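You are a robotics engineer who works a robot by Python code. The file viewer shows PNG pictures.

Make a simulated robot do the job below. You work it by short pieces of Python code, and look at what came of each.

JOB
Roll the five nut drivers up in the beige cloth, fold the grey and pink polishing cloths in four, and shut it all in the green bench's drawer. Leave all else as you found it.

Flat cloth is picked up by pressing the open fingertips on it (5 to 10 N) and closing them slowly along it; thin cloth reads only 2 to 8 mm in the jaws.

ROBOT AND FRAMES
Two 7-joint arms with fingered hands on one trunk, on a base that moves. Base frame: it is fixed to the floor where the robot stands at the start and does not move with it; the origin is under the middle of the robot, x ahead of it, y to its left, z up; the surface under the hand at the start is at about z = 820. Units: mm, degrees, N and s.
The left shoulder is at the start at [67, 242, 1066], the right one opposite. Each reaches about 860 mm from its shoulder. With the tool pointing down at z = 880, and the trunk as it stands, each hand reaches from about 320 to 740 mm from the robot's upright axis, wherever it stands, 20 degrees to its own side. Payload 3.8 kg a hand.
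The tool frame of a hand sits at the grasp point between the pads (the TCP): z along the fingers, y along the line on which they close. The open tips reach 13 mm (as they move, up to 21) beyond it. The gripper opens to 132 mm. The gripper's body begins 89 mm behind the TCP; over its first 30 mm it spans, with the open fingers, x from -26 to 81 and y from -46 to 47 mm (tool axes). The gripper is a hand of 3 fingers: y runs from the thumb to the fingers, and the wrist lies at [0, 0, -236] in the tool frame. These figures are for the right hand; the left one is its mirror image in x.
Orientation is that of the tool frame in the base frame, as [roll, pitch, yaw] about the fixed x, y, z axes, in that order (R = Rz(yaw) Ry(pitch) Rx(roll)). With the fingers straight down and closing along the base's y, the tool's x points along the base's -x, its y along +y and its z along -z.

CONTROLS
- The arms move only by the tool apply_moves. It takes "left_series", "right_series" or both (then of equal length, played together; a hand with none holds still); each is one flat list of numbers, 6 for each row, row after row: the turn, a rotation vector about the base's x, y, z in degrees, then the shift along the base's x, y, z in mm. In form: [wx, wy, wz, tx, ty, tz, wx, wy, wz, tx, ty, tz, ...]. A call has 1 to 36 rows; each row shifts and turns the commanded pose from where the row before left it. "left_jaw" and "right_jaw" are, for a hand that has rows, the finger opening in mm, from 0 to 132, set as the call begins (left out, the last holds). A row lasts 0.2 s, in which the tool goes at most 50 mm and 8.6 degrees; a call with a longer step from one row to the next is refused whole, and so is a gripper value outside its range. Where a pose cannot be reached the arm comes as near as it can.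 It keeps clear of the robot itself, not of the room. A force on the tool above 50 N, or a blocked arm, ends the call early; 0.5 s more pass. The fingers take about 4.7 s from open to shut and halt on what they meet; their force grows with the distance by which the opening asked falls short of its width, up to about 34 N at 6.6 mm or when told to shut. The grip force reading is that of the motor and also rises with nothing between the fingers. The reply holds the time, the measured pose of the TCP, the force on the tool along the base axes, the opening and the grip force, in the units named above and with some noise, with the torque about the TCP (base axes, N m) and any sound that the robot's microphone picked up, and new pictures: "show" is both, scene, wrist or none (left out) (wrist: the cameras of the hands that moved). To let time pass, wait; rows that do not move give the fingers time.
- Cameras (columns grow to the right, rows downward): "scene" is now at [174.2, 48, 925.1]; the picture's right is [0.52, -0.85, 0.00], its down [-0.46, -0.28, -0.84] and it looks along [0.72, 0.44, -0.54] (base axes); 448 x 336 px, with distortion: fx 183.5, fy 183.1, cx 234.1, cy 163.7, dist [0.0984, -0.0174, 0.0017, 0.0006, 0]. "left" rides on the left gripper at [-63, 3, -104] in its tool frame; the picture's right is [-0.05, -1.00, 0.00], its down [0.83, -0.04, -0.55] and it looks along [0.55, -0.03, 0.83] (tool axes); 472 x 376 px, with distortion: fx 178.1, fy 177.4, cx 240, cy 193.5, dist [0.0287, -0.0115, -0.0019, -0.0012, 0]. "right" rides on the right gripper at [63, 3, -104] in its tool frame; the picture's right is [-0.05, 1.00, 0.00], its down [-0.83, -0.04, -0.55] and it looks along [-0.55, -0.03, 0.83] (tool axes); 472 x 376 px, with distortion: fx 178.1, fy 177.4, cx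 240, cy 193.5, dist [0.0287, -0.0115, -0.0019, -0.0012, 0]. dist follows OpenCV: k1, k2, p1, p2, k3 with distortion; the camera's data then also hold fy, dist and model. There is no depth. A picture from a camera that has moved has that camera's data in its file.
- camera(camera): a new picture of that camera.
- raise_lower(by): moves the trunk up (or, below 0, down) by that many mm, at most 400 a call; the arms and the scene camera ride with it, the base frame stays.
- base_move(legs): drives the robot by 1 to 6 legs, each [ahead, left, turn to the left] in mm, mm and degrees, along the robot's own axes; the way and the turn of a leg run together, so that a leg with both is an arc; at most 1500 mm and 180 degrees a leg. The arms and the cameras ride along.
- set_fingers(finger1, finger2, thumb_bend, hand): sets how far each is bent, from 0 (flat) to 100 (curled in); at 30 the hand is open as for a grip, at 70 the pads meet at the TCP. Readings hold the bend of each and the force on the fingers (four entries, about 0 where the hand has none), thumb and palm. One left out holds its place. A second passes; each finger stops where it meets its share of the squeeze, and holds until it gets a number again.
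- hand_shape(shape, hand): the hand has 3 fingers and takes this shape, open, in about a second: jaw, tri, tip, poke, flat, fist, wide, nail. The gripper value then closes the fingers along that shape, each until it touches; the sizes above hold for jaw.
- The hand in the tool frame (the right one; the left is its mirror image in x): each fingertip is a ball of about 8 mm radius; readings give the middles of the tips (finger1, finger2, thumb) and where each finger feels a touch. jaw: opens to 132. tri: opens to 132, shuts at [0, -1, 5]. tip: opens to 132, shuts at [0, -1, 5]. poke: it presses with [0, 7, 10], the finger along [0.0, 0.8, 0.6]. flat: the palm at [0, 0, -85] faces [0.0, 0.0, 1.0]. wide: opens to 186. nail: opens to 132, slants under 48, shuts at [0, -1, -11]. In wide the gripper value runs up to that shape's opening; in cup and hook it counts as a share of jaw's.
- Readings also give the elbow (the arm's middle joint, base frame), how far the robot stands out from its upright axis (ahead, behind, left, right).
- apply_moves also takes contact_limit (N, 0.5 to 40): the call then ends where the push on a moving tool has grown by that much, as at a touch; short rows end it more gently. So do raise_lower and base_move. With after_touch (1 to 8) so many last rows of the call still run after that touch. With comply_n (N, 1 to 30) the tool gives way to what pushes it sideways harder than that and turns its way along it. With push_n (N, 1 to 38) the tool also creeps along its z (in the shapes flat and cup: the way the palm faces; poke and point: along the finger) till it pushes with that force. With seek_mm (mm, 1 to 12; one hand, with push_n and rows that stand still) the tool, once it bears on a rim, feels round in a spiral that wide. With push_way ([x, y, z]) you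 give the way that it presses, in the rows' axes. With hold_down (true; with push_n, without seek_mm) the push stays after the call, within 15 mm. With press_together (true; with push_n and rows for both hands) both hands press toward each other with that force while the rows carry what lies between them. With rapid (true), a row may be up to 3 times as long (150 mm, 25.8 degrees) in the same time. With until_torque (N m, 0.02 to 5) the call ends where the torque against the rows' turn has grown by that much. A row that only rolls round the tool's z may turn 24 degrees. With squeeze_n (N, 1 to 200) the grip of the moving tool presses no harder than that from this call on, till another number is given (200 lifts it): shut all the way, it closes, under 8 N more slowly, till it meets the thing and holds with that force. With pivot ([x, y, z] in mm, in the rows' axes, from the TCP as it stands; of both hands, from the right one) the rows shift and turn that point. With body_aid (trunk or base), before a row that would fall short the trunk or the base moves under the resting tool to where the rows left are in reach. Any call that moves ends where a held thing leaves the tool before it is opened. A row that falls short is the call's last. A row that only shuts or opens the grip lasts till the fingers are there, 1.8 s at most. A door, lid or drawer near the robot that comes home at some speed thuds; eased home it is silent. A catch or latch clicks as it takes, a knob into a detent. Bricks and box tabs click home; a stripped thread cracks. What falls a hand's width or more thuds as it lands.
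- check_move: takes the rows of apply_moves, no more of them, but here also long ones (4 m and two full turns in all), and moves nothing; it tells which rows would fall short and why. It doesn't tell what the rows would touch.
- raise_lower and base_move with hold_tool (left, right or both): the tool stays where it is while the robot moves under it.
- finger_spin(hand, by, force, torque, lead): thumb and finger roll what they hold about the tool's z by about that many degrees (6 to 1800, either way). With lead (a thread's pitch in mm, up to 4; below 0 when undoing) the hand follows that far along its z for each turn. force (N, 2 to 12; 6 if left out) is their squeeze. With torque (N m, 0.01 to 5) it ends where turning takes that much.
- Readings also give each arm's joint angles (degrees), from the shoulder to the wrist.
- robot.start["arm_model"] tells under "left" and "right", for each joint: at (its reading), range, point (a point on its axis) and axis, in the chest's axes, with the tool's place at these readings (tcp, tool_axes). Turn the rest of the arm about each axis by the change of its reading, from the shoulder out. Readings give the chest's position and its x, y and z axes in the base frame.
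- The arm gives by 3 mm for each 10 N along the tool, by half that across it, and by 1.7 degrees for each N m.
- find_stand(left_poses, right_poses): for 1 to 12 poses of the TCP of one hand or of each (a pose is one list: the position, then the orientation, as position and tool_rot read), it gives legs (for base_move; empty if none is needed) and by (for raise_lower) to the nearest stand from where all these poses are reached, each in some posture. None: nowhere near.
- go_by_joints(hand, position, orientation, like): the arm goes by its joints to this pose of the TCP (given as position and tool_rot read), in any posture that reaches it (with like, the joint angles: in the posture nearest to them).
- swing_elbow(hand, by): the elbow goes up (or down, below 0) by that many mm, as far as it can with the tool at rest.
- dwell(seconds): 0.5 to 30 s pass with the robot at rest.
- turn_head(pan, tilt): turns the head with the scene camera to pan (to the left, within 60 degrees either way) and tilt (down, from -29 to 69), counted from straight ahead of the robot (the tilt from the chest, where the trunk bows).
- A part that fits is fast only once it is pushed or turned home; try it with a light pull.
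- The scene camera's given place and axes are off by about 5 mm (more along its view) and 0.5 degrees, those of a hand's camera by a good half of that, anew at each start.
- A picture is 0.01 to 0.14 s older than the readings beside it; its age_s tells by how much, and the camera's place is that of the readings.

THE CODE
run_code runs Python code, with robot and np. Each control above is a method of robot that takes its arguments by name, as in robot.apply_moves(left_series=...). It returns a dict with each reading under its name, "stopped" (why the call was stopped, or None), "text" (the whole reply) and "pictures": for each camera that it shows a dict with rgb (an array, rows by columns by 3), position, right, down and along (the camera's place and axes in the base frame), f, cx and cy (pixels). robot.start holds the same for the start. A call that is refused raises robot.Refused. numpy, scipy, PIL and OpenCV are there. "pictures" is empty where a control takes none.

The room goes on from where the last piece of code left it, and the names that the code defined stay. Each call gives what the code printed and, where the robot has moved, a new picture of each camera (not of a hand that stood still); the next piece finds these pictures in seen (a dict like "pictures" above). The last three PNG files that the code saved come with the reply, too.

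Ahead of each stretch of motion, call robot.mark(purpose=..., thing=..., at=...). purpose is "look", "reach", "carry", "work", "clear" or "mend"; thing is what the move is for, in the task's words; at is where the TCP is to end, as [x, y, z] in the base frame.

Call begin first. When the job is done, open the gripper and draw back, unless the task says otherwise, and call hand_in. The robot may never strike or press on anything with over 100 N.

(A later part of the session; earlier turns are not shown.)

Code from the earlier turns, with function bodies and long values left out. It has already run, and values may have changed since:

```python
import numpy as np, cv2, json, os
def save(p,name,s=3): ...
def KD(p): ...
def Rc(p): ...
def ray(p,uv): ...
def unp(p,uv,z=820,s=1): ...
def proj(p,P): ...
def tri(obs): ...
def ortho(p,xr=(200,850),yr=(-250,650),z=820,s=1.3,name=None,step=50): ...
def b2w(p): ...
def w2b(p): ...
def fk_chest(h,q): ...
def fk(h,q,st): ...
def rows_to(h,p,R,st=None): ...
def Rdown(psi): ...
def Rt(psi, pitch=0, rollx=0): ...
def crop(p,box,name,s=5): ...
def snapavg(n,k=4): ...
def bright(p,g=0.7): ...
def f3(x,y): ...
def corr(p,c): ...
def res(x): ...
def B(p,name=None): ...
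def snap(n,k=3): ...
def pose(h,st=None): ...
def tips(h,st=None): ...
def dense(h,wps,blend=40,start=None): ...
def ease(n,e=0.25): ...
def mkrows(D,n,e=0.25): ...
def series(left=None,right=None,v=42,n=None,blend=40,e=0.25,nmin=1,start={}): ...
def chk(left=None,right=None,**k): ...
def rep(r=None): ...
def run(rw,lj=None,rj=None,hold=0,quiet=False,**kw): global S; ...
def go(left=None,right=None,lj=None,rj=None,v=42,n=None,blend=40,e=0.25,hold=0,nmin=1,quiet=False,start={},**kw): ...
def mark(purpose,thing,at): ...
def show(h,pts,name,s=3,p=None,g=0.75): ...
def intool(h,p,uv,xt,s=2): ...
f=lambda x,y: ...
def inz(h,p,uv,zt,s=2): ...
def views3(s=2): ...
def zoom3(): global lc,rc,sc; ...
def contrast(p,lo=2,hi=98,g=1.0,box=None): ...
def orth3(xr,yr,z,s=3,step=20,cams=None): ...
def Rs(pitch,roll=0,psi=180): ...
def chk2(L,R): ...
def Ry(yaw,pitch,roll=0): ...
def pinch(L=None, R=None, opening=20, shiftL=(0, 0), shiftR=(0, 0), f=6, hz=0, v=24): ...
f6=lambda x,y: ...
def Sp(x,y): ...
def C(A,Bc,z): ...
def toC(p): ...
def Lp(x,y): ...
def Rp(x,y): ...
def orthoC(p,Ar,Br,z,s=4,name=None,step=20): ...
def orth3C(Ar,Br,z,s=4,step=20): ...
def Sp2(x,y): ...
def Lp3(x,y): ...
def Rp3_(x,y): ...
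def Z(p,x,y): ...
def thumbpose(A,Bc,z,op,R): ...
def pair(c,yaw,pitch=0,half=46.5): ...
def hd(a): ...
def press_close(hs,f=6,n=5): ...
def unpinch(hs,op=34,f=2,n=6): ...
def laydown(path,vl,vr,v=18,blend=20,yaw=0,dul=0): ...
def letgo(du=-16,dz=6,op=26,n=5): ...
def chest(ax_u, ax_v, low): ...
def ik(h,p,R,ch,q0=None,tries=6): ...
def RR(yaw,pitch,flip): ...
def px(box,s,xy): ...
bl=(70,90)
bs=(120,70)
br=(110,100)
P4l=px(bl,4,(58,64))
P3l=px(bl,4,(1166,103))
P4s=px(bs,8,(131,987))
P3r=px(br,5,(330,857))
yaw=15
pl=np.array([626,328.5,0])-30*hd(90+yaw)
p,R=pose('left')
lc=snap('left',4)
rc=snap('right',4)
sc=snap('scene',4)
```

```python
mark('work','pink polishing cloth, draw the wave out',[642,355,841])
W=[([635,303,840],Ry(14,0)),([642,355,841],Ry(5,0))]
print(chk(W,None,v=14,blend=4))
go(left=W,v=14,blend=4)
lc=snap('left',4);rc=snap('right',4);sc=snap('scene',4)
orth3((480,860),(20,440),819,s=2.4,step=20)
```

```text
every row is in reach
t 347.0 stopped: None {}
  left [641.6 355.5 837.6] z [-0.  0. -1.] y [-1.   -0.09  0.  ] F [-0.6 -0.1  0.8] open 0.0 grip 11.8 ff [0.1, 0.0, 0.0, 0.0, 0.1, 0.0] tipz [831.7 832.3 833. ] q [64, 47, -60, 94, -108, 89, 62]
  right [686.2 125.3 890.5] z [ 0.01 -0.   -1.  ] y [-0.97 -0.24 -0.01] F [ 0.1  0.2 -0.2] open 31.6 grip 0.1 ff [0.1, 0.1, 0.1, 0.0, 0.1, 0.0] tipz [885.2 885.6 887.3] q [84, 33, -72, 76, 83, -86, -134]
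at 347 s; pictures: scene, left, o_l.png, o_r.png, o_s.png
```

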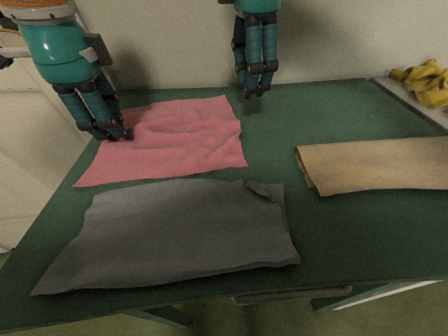

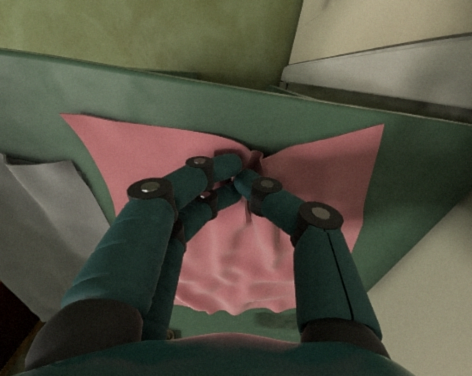

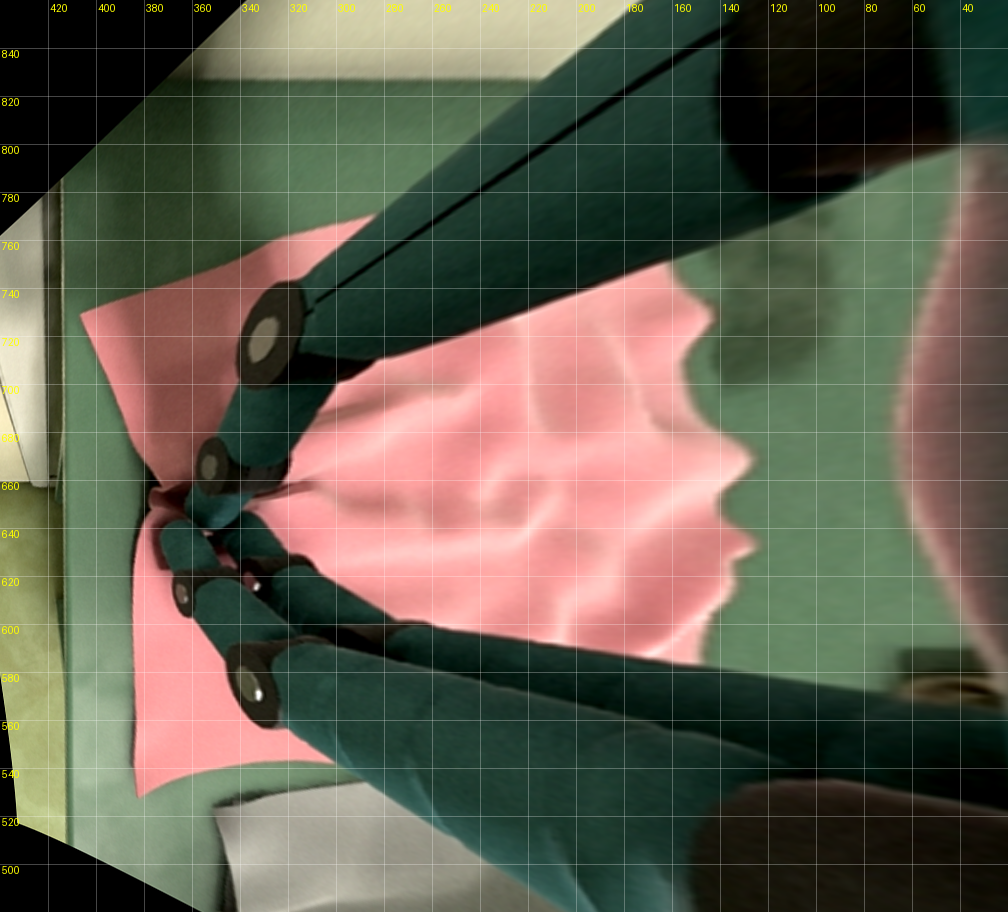

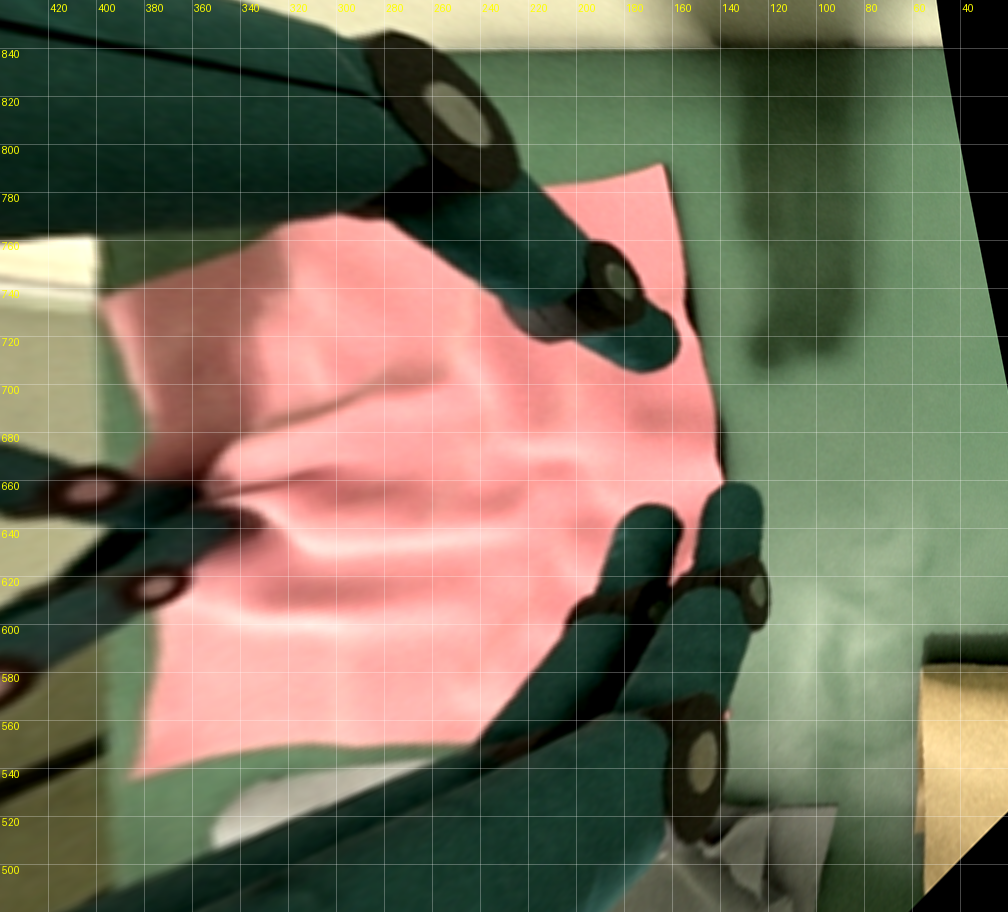

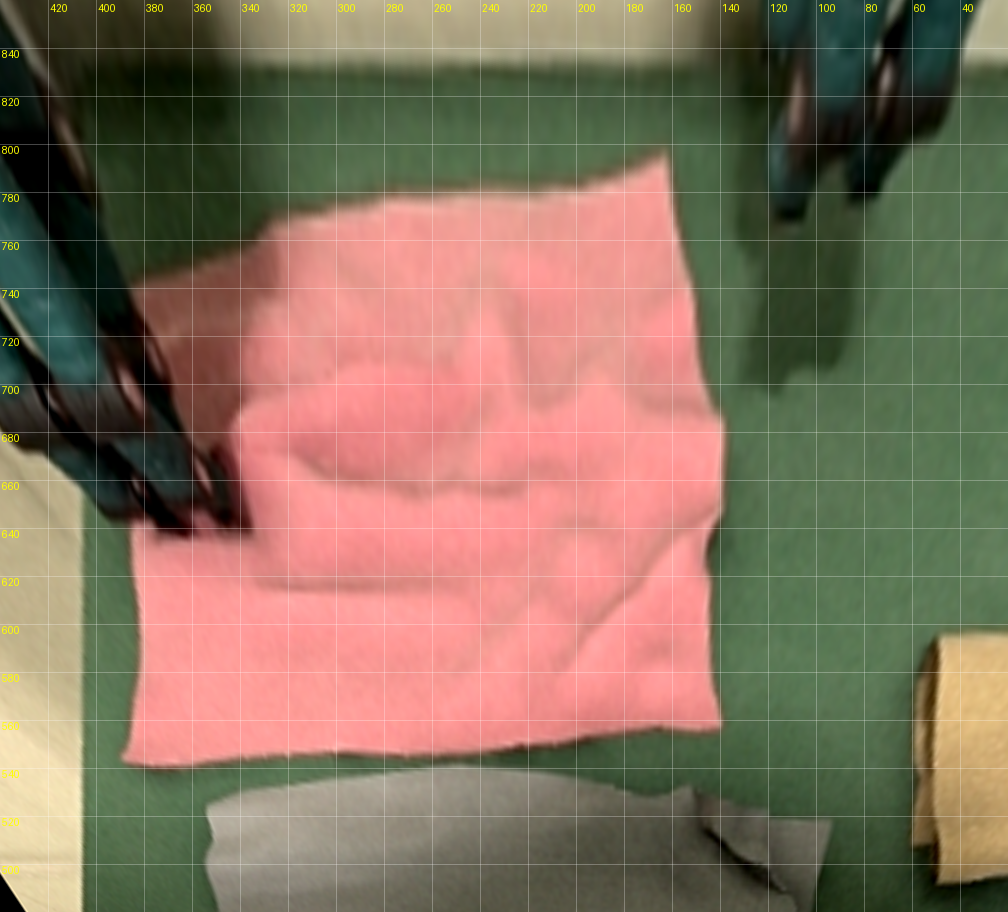

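```python
pr=np.array([671.0,179.5,0]); yaw=8
mark('reach','pink polishing cloth, middle of its right edge',[pr[0],pr[1],833])
go(right=[(pr+[0,0,866],Ry(yaw,0)),(pr+[0,0,837],Ry(yaw,0))],rj=32,v=22,blend=14,quiet=True)
run({'right':np.zeros((4,6))},push_n=6)
r0=snap('right',3);s0=snap('scene',3)
mark('work','pink polishing cloth, pinch',[pr[0],pr[1],832])
run({'right':np.zeros((8,6))},rj=0,push_n=6,squeeze_n=12)
p,R=pose('right'); print(((tips('right')-p)@R).round(1))
lc=snap('left',4);rc=snap('right',4);sc=snap('scene',4)
orth3((480,860),(20,440),819,s=2.4,step=20)
```

```text
t 349.6 stopped: None {}
  left [641.5 355.5 837.6] z [-0.  0. -1.] y [-1.   -0.09  0.  ] F [-0.5 -0.3  0.7] open 0.0 grip 12.1 ff [0.0, 0.1, 0.0, 0.1, 0.0, 0.0] tipz [831.7 832.3 833. ] q [64, 47, -60, 94, -108, 89, 62]
  right [672.5 179.5 831.1] z [ 0.01 -0.   -1.  ] y [-0.99 -0.14 -0.01] F [-0.  -0.1  2.1] open 31.6 grip 0.1 ff [0.0, 0.0, 0.0, 0.1, 0.0, 0.0] tipz [825.8 826.2 827.9] q [81, 22, -75, 69, 78, -82, -125]
t 353.2 stopped: None {}
  left [641.1 355.7 837.1] z [-0.  0. -1.] y [-1.   -0.09  0.  ] F [-0.4  0.1  0.5] open 0.0 grip 12.4 ff [0.0, 0.0, 0.0, 0.1, 0.0, 0.0] tipz [831.2 831.8 832.5] q [64, 47, -60, 94, -108, 89, 62]
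  right [671.7 179.7 831.3] z [ 0.01  0.   -1.  ] y [-0.99 -0.14 -0.01] F [-0.3  0.8  6.1] open 0.0 grip 11.6 ff [0.0, 0.0, 0.1, 0.0, 0.1, 0.0] tipz [825.3 825.4 827.7] q [81, 22, -75, 70, 78, -82, -125]
[[ 11.5   6.5   6. ]
 [-12.2   6.2   5.9]
 [  0.1  -6.7   3.6]]
at 353 s; pictures: scene, right, o_l.png, o_r.png, o_s.png
```

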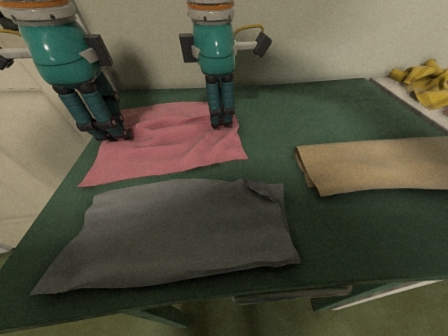

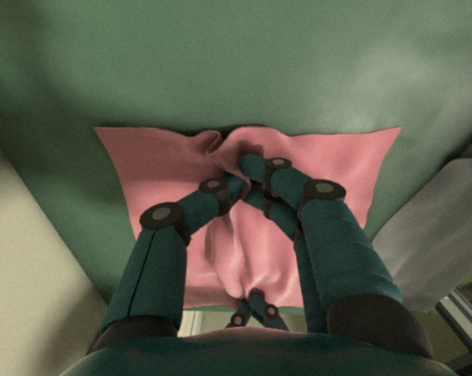

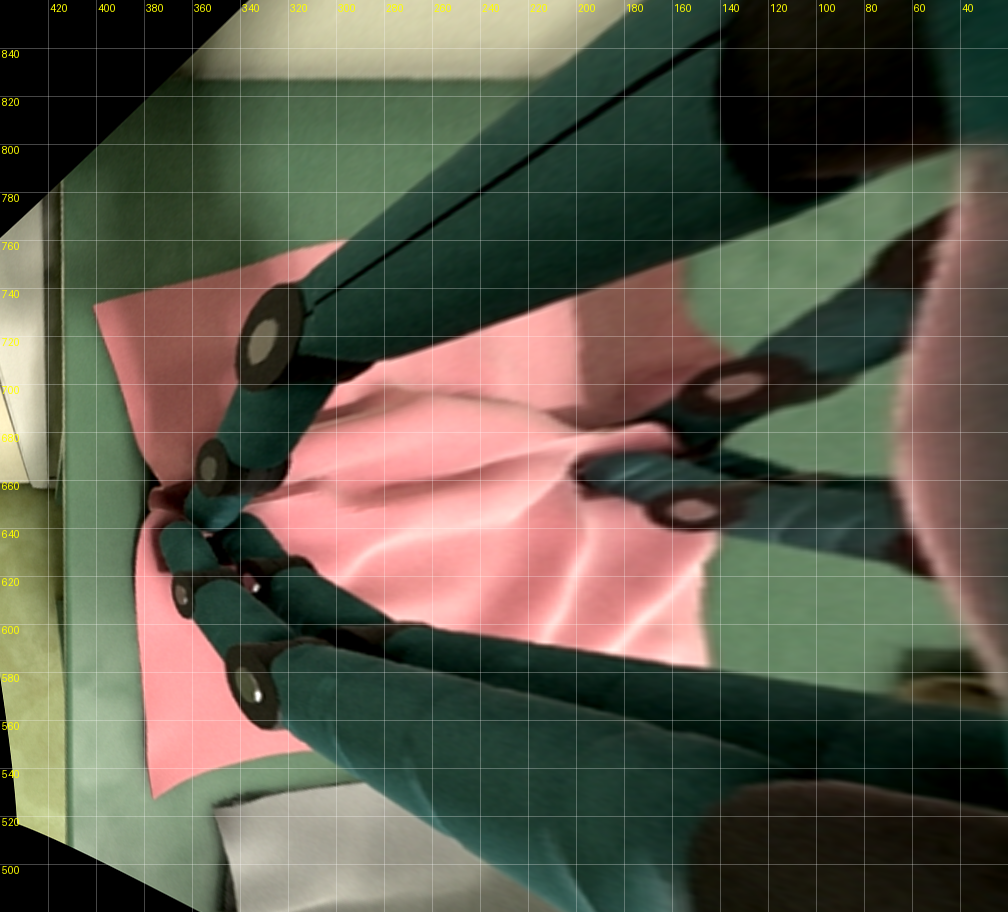

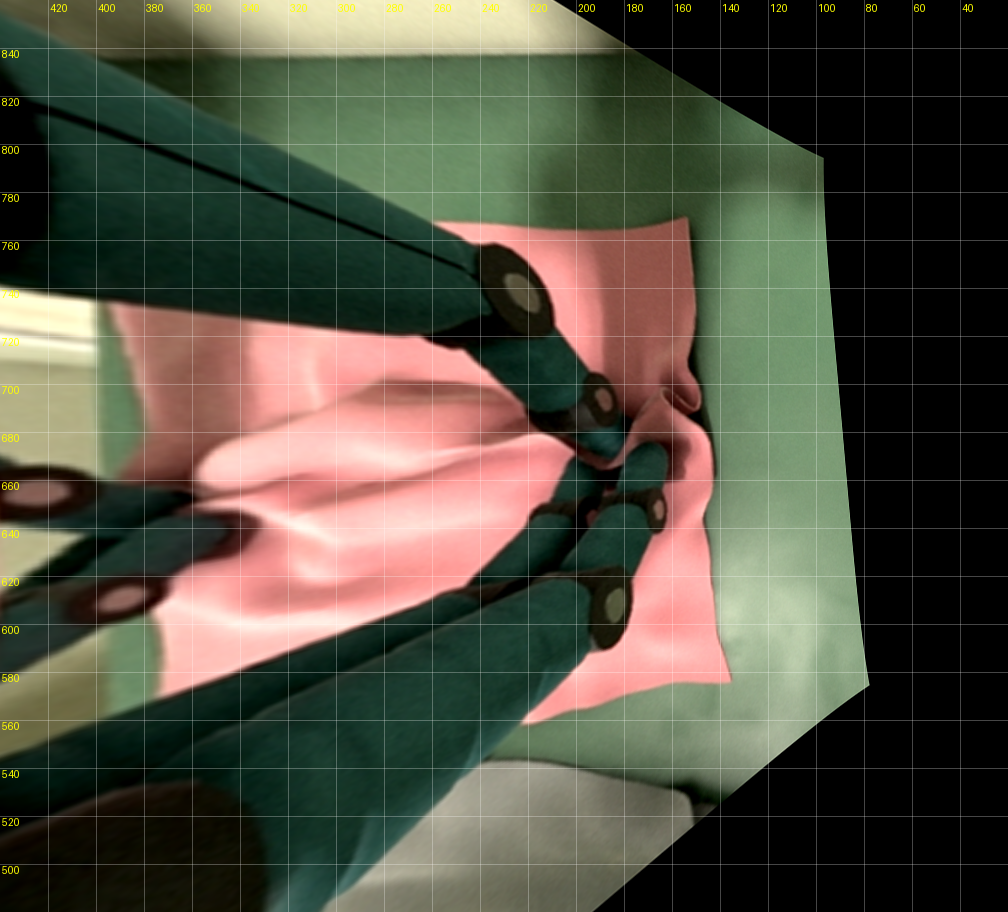

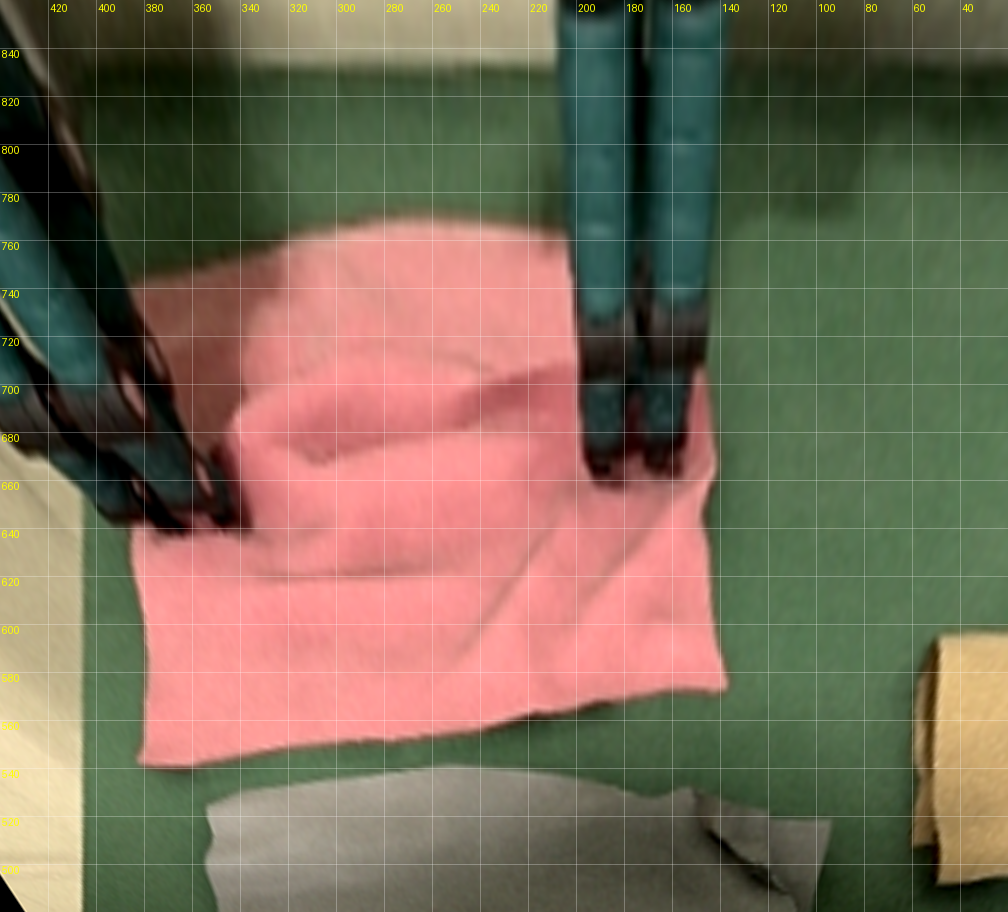

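```python
mark('work','pink polishing cloth, first fold: lift by the middle line',[705,230,958])
Lw=[([650,352,880],Ry(6,0)),([705,320.5,959],Ry(0,0))]
Rw=[([676,174,878],Ry(6,0)),([708,140,958],Ry(0,0))]
print(chk(Lw,Rw,v=20,blend=25))
go(left=Lw,right=Rw,v=20,blend=25)
lc=snap('left',4);rc=snap('right',4);sc=snap('scene',4)
save(bright(lc,.8),'l.png',2);save(bright(rc,.8),'r.png',2);save(bright(sc,.7),'s.png',3)
```

```text
every row is in reach
t 356.0 stopped: None {}
  left [705.2 320.8 959.2] z [ 0. -0. -1.] y [-1. -0. -0.] F [-0.7 -0.4  0.5] open 0.0 grip 11.6 ff [0.0, 0.0, 0.0, 0.0, 0.0, 0.0] tipz [953.3 953.9 954.6] q [80, 41, -57, 79, -100, 99, 52]
  right [707.4 139.5 955.6] z [-0. -0. -1.] y [-1. -0.  0.] F [-0.2  0.5 -0.1] open 0.0 grip 12.0 ff [0.0, 0.0, 0.1, 0.1, 0.0, 0.0] tipz [949.6 949.7 952. ] q [89, 30, -67, 69, 85, -93, -124]
at 357 s; pictures: scene, right, left, l.png, r.png, s.png
```

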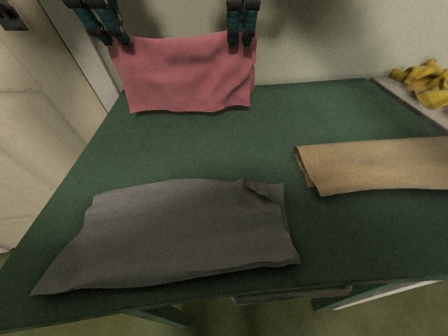

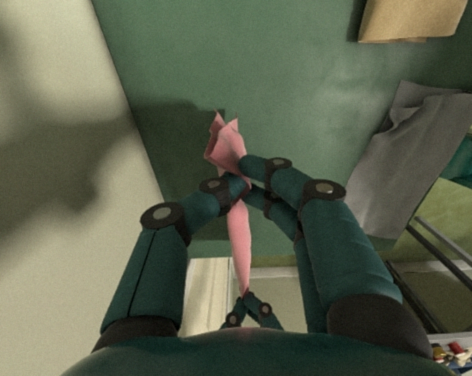

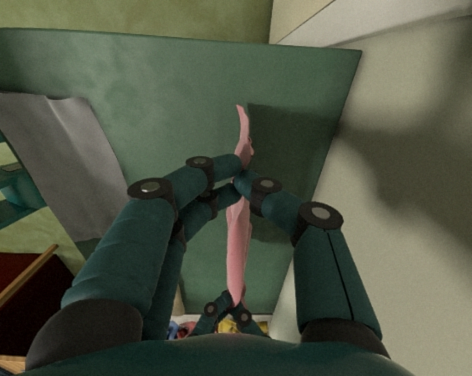

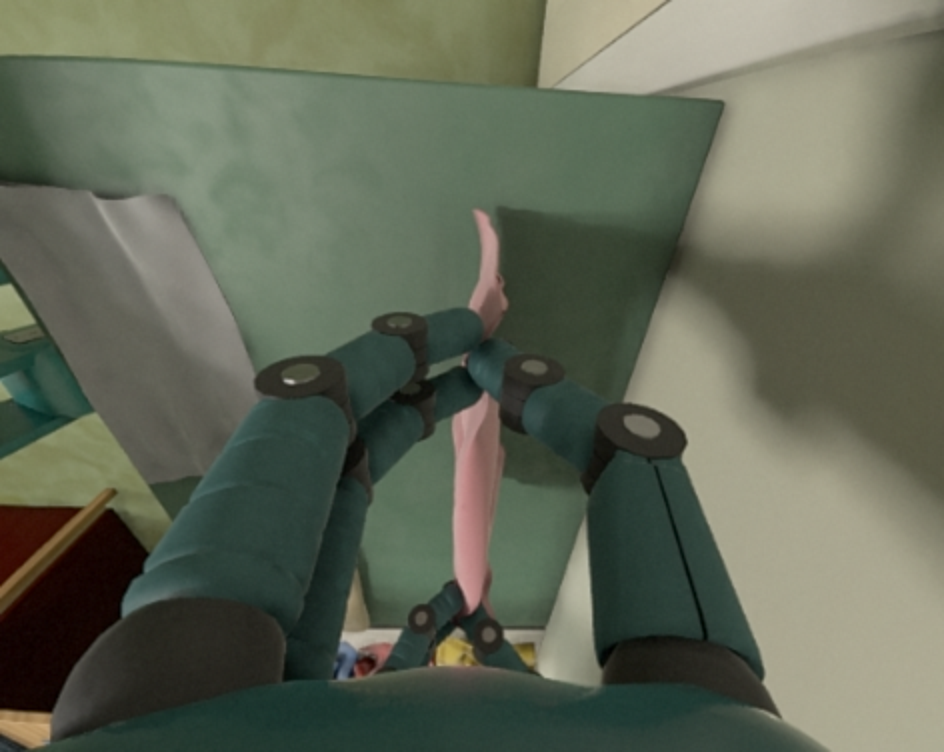

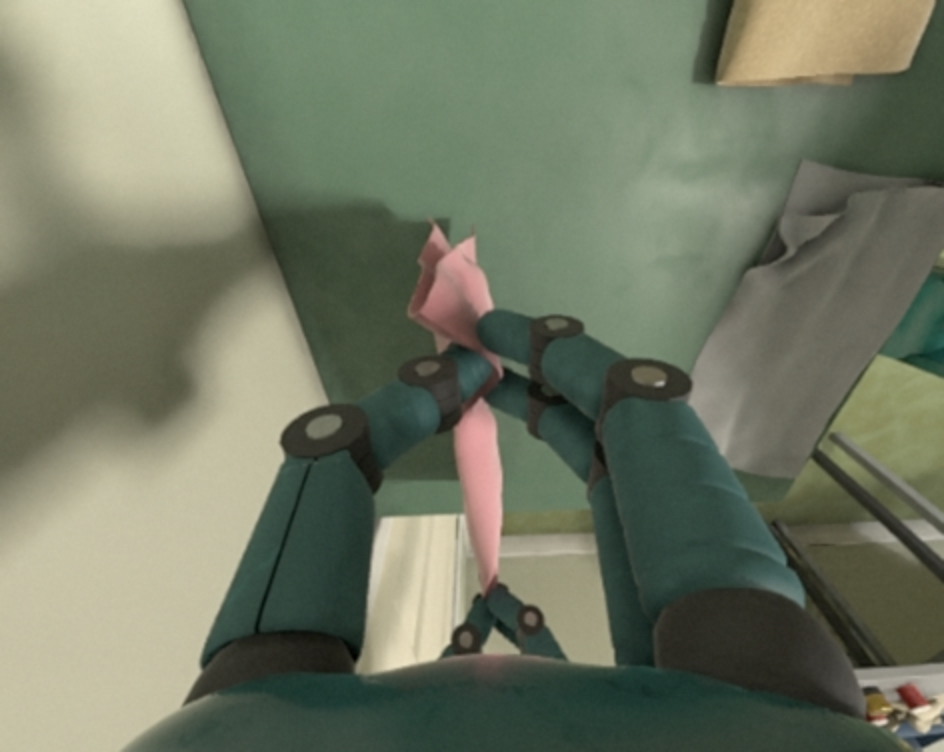

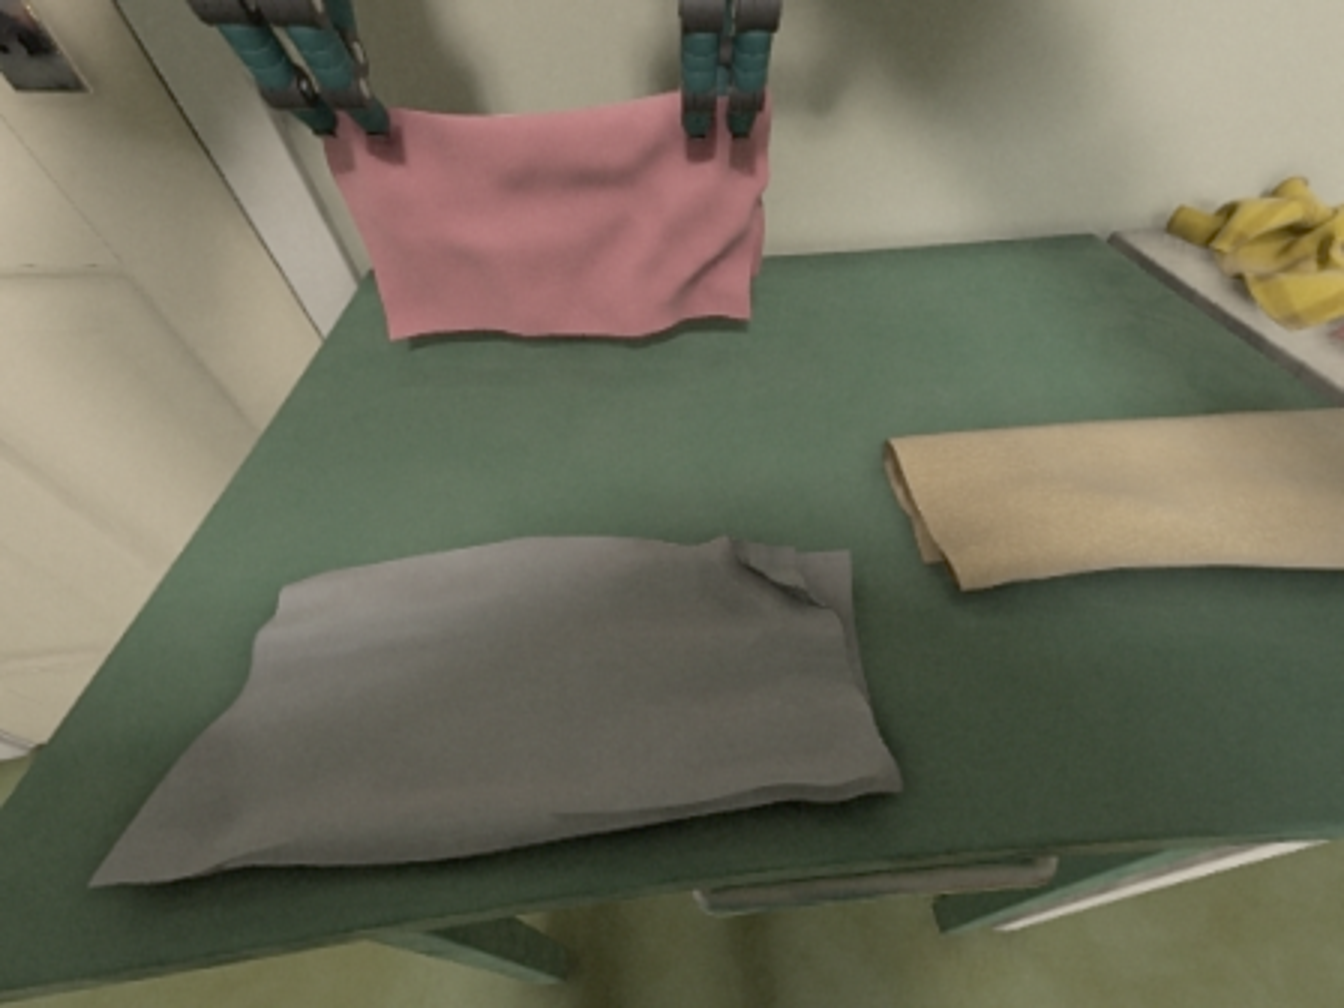

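```python
o=(0,0)
print(tri([(lc,px(o,2,(477,210)),1),(sc,px(o,3,(392,340)),1)]))
print(tri([(rc,px(o,2,(474,228)),1),(sc,px(o,3,(750,321)),1)]))
crop(contrast(rc,g=1.),(180,90,290,220),'r.png',7);crop(contrast(lc,g=1.),(190,90,300,220),'l.png',7);crop(contrast(sc,g=1.0),(90,15,280,130),'s.png',7)
```

```text
(array([705.24, 353.62, 830.88]), [np.float64(2.0637309759995897), np.float64(2.0637309759996185)])
(array([711.23, 114.37, 831.52]), [np.float64(0.6617978716774822), np.float64(0.6617978716775527)])
at 357 s; pictures: r.png, l.png, s.png
```

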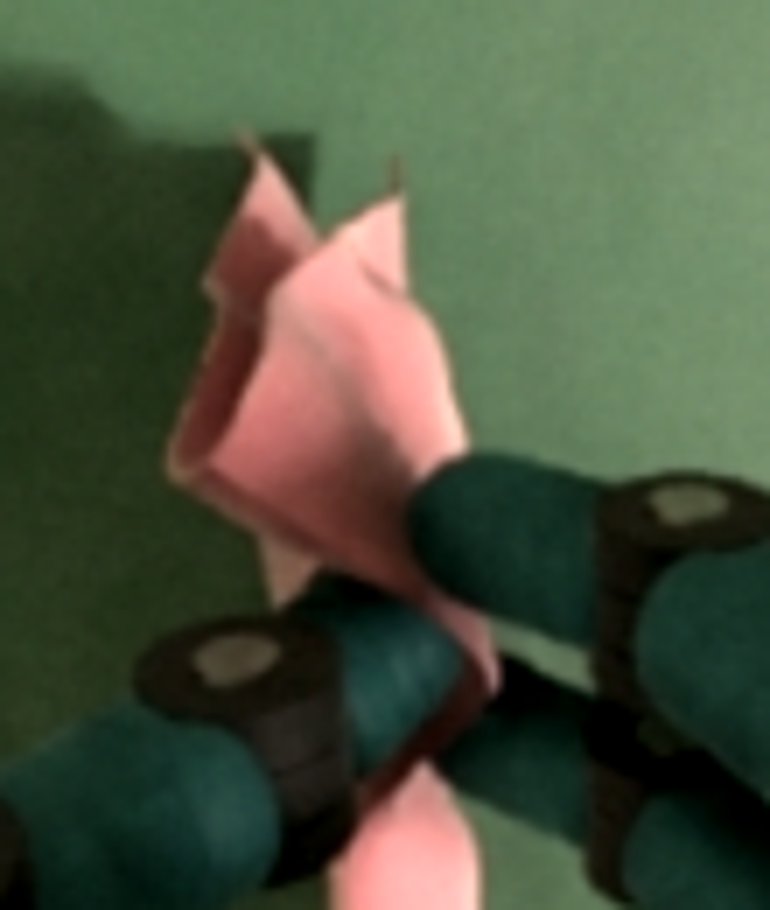

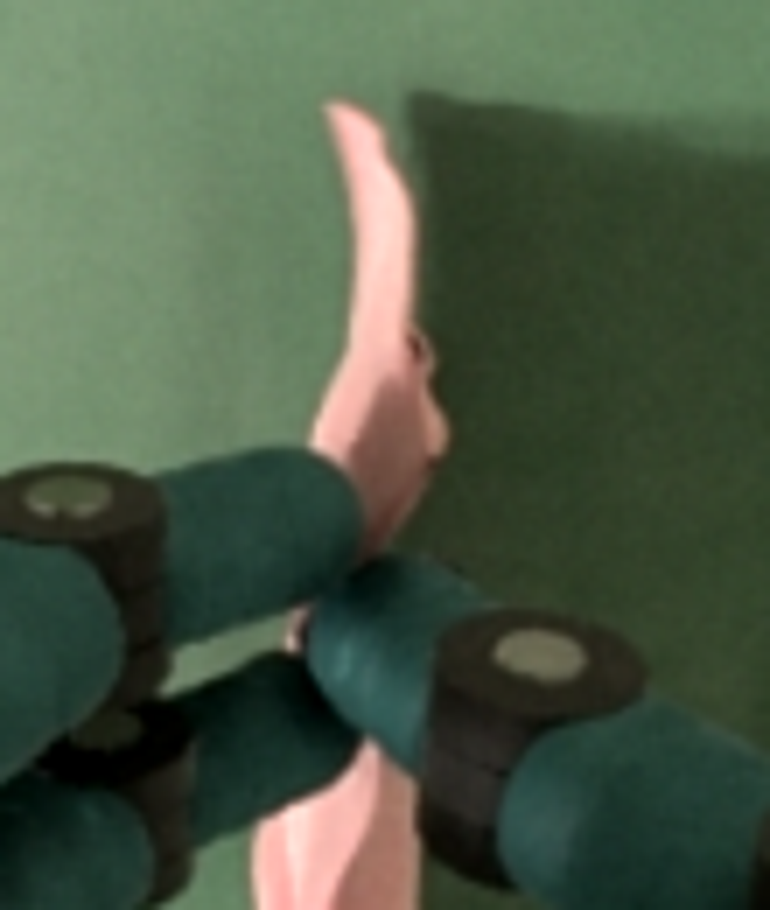

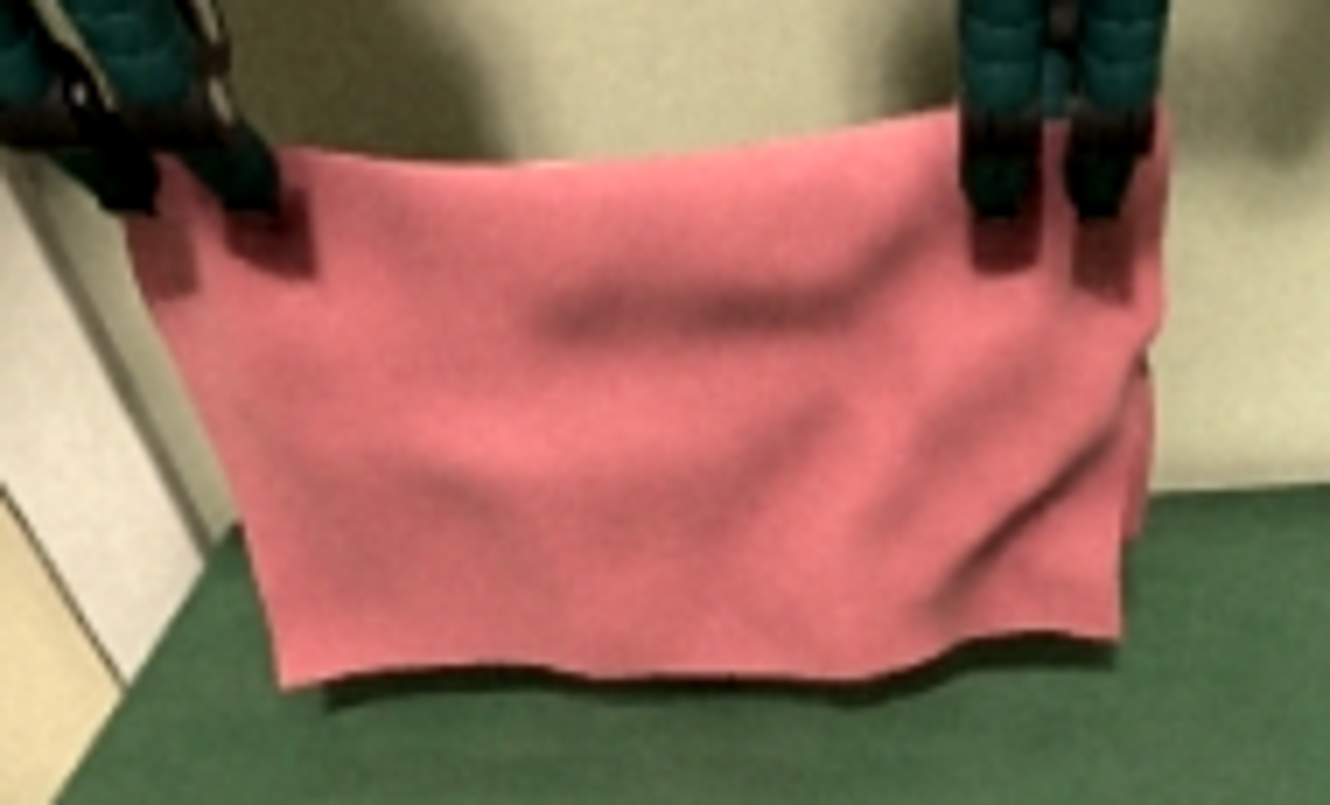

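```python
print('near',tri([(rc,px((180,90),7,(398,155)),1),(sc,px((90,15),7,(1118,640)),1)]))
print('far',tri([(rc,px((180,90),7,(245,131)),1),(sc,px((90,15),7,(1137,545)),1)]))
for z in (825,831,837,843,850,860): print(z,unp(rc,px((180,90),7,(398,155)),z),unp(rc,px((180,90),7,(245,131)),z), unp(lc,px((190,90),7,(328,103)),z))
```

```text
near (array([711.91, 113.58, 832.2 ]), [np.float64(0.9148156953901367), np.float64(0.9148156953900747)])
far (array([734.58, 106.01, 849.85]), [np.float64(0.4894192163350239), np.float64(0.4894192163349582)])
825 [[711.85 113.83 825.  ]] [[737.84 108.96 825.  ]] [[702.05 355.03 825.  ]]
831 [[711.69 112.88 831.  ]] [[737.02 108.14 831.  ]] [[702.07 355.8  831.  ]]
837 [[711.53 111.93 837.  ]] [[736.19 107.31 837.  ]] [[702.1  356.57 837.  ]]
843 [[711.36 110.98 843.  ]] [[735.37 106.48 843.  ]] [[702.12 357.33 843.  ]]
850 [[711.17 109.87 850.  ]] [[734.41 105.51 850.  ]] [[702.15 358.23 850.  ]]
860 [[710.9  108.28 860.  ]] [[733.04 104.13 860.  ]] [[702.2 359.5 860. ]]
at 357 s; pictures: none, as the robot has not moved
```

```python
print('fold R',tri([(rc,px((180,90),7,(178,472)),1),(sc,px((90,15),7,(1163,98)),1)]))
for nm,xy in (('topmid',(520,168)),('botmid',(620,680)),('botmid2',(860,680)),('topR',(950,108)),('topL',(290,150)),('botL',(282,690))):
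    uv=px((90,15),7,xy); a=unp(sc,uv,900)[0]; c0=sc['position']; d=a-c0
    print(nm,[ (c0+d*(uu-c0[0])/d[0]).round(1) for uu in (706,)])
print(proj(sc,tips('right')),proj(sc,tips('left')))
print(px((90,15),7,(1000,195)),px((90,15),7,(1100,195)),px((90,15),7,(130,195)),px((90,15),7,(255,195)))
print(tips('right'),tips('left'))
```

```text
fold R (array([727.44, 113.28, 959.38]), [np.float64(3.2790561923879826), np.float64(3.2790561923879844)])
topmid [array([706. , 253.1, 952.5])]
botmid [array([706. , 261.3, 830.6])]
botmid2 [array([706. , 192.5, 827.3])]
topR [array([706. , 160.5, 962.1])]
topL [array([706. , 298.4, 955.2])]
botL [array([706. , 352.7, 831. ])]
[[246.74  40.54]
 [231.5   40.94]
 [238.5   36.31]] [[104.96  38.19]
 [123.05  37.62]
 [116.02  34.69]]
[232.43  42.43] [246.71  42.43] [108.14  42.43] [126.    42.43]
[[700.94 127.97 949.61]
 [701.16 151.67 949.71]
 [714.1  139.41 951.99]] [[700.93 332.65 953.26]
 [702.63 308.85 953.91]
 [713.23 320.95 954.63]]
at 357 s; pictures: none, as the robot has not moved
```

```python
mark('work','pink polishing cloth, first fold: lay it down doubled',[565,230,845])
laydown([(694,938,2),(655,893,9),(608,859,16),(566,845,20)],320.5,139.5,v=18,blend=20,dul=-2)
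rep()
lc=snap('left',4);rc=snap('right',4);sc=snap('scene',4)
save(bright(lc,.8),'l.png',2);save(bright(rc,.8),'r.png',2);save(bright(sc,.7),'s.png',3)
```

```text
every row is in reach
t 360.3 stopped: None {}
  left [564.2 319.9 846.1] z [ 0.34  0.   -0.94] y [-0.94  0.   -0.34] F [-0.4 -0.4  0.8] open 0.0 grip 12.5 ff [0.0, 0.1, 0.0, 0.0, 0.0, 0.1] tipz [839.1 839.2 844.5] q [58, 50, -66, 127, -134, 90, 84]
  right [566.6 139.8 844.3] z [ 0.34  0.   -0.94] y [-0.94 -0.   -0.34] F [0.  0.4 0. ] open 0.0 grip 12.1 ff [0.0, 0.1, 0.0, 0.0, 0.1, 0.0] tipz [836.4 836.6 843.2] q [75, 37, -81, 118, 51, -86, -82]
at 360 s; pictures: scene, right, left, l.png, r.png, s.png
```

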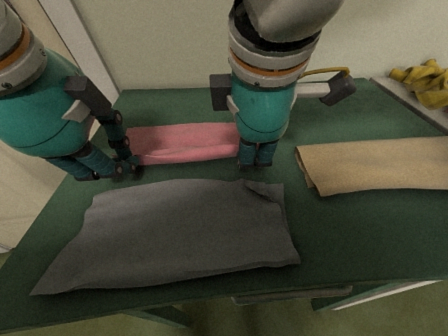

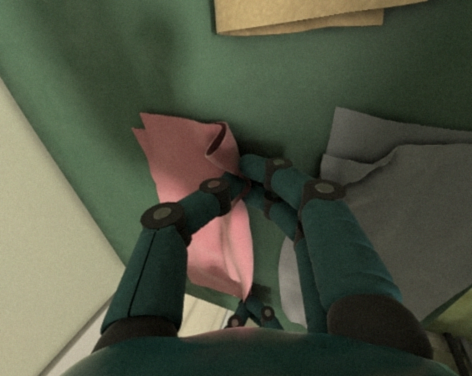

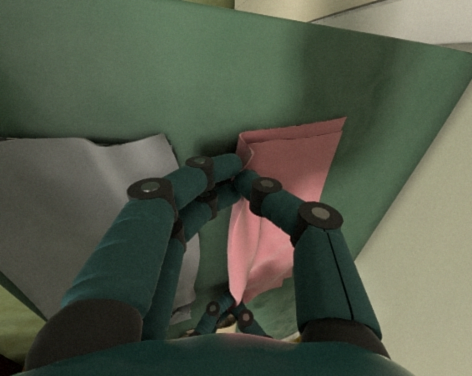

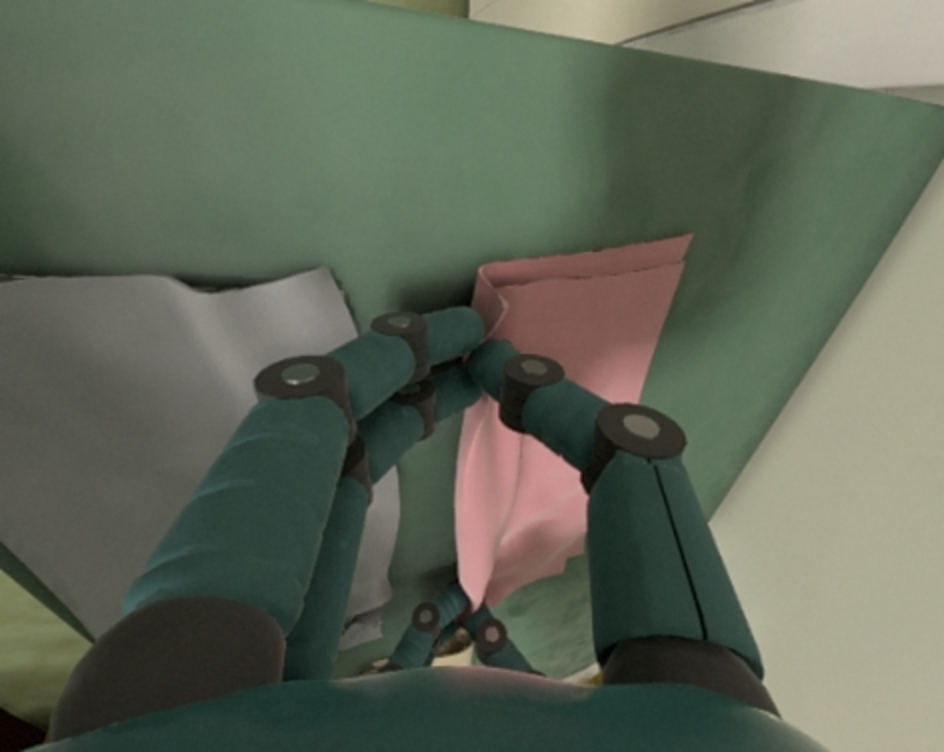

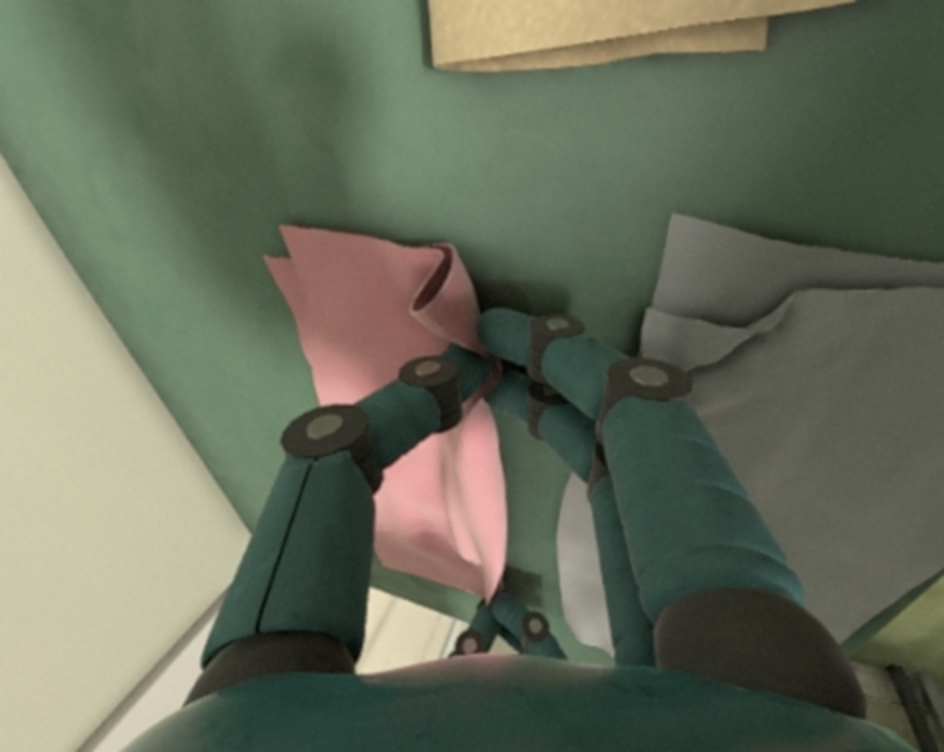

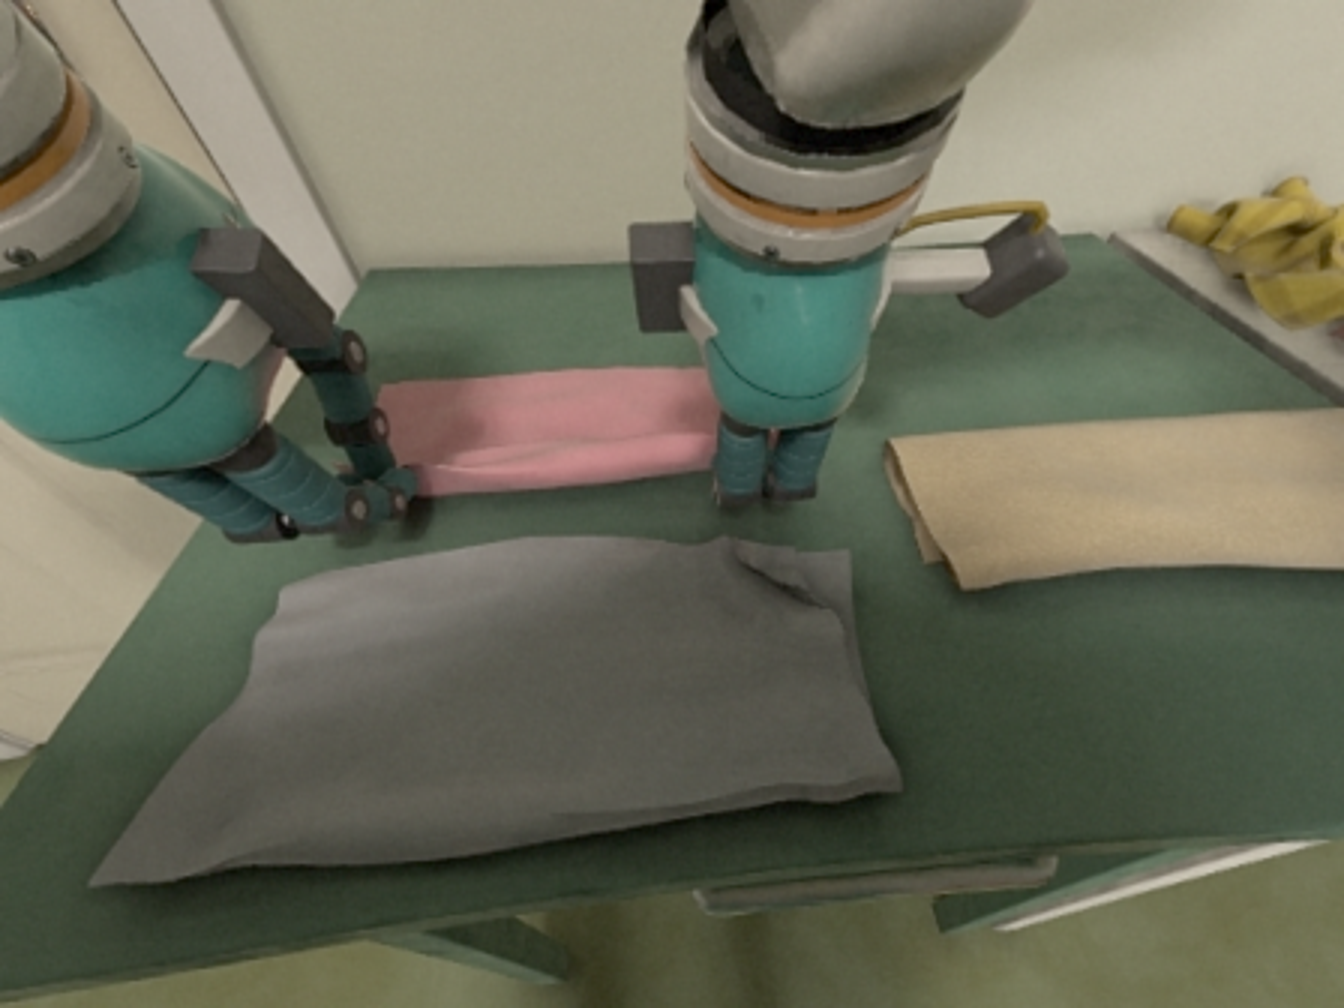

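```python
mark('clear','pink polishing cloth, let the fold go',[540,230,890])
letgo(du=-20,dz=6,op=24,n=5)
rep()
lc=snap('left',4);rc=snap('right',4);sc=snap('scene',4)
save(bright(lc,.8),'l.png',2);save(bright(rc,.8),'r.png',2);save(bright(sc,.7),'s.png',3)
```

```text
t 361.7 stopped: None {}
  left [543.4 319.6 851.9] z [ 0.34  0.   -0.94] y [-0.94  0.   -0.34] F [ 0.1 -0.   0.6] open 23.9 grip 0.1 ff [0.1, 0.0, 0.1, 0.1, 0.0, 0.0] tipz [840.7 840.8 855.5] q [58, 51, -66, 131, -134, 92, 87]
  right [546.3 140.3 850.4] z [ 0.34  0.   -0.94] y [-0.94 -0.   -0.34] F [ 0.1  0.2 -0.3] open 23.9 grip 0.1 ff [0.1, 0.0, 0.0, 0.0, 0.0, 0.0] tipz [839.6 837.6 853.6] q [75, 37, -81, 122, 50, -89, -79]
at 362 s; pictures: scene, right, left, l.png, r.png, s.png
```

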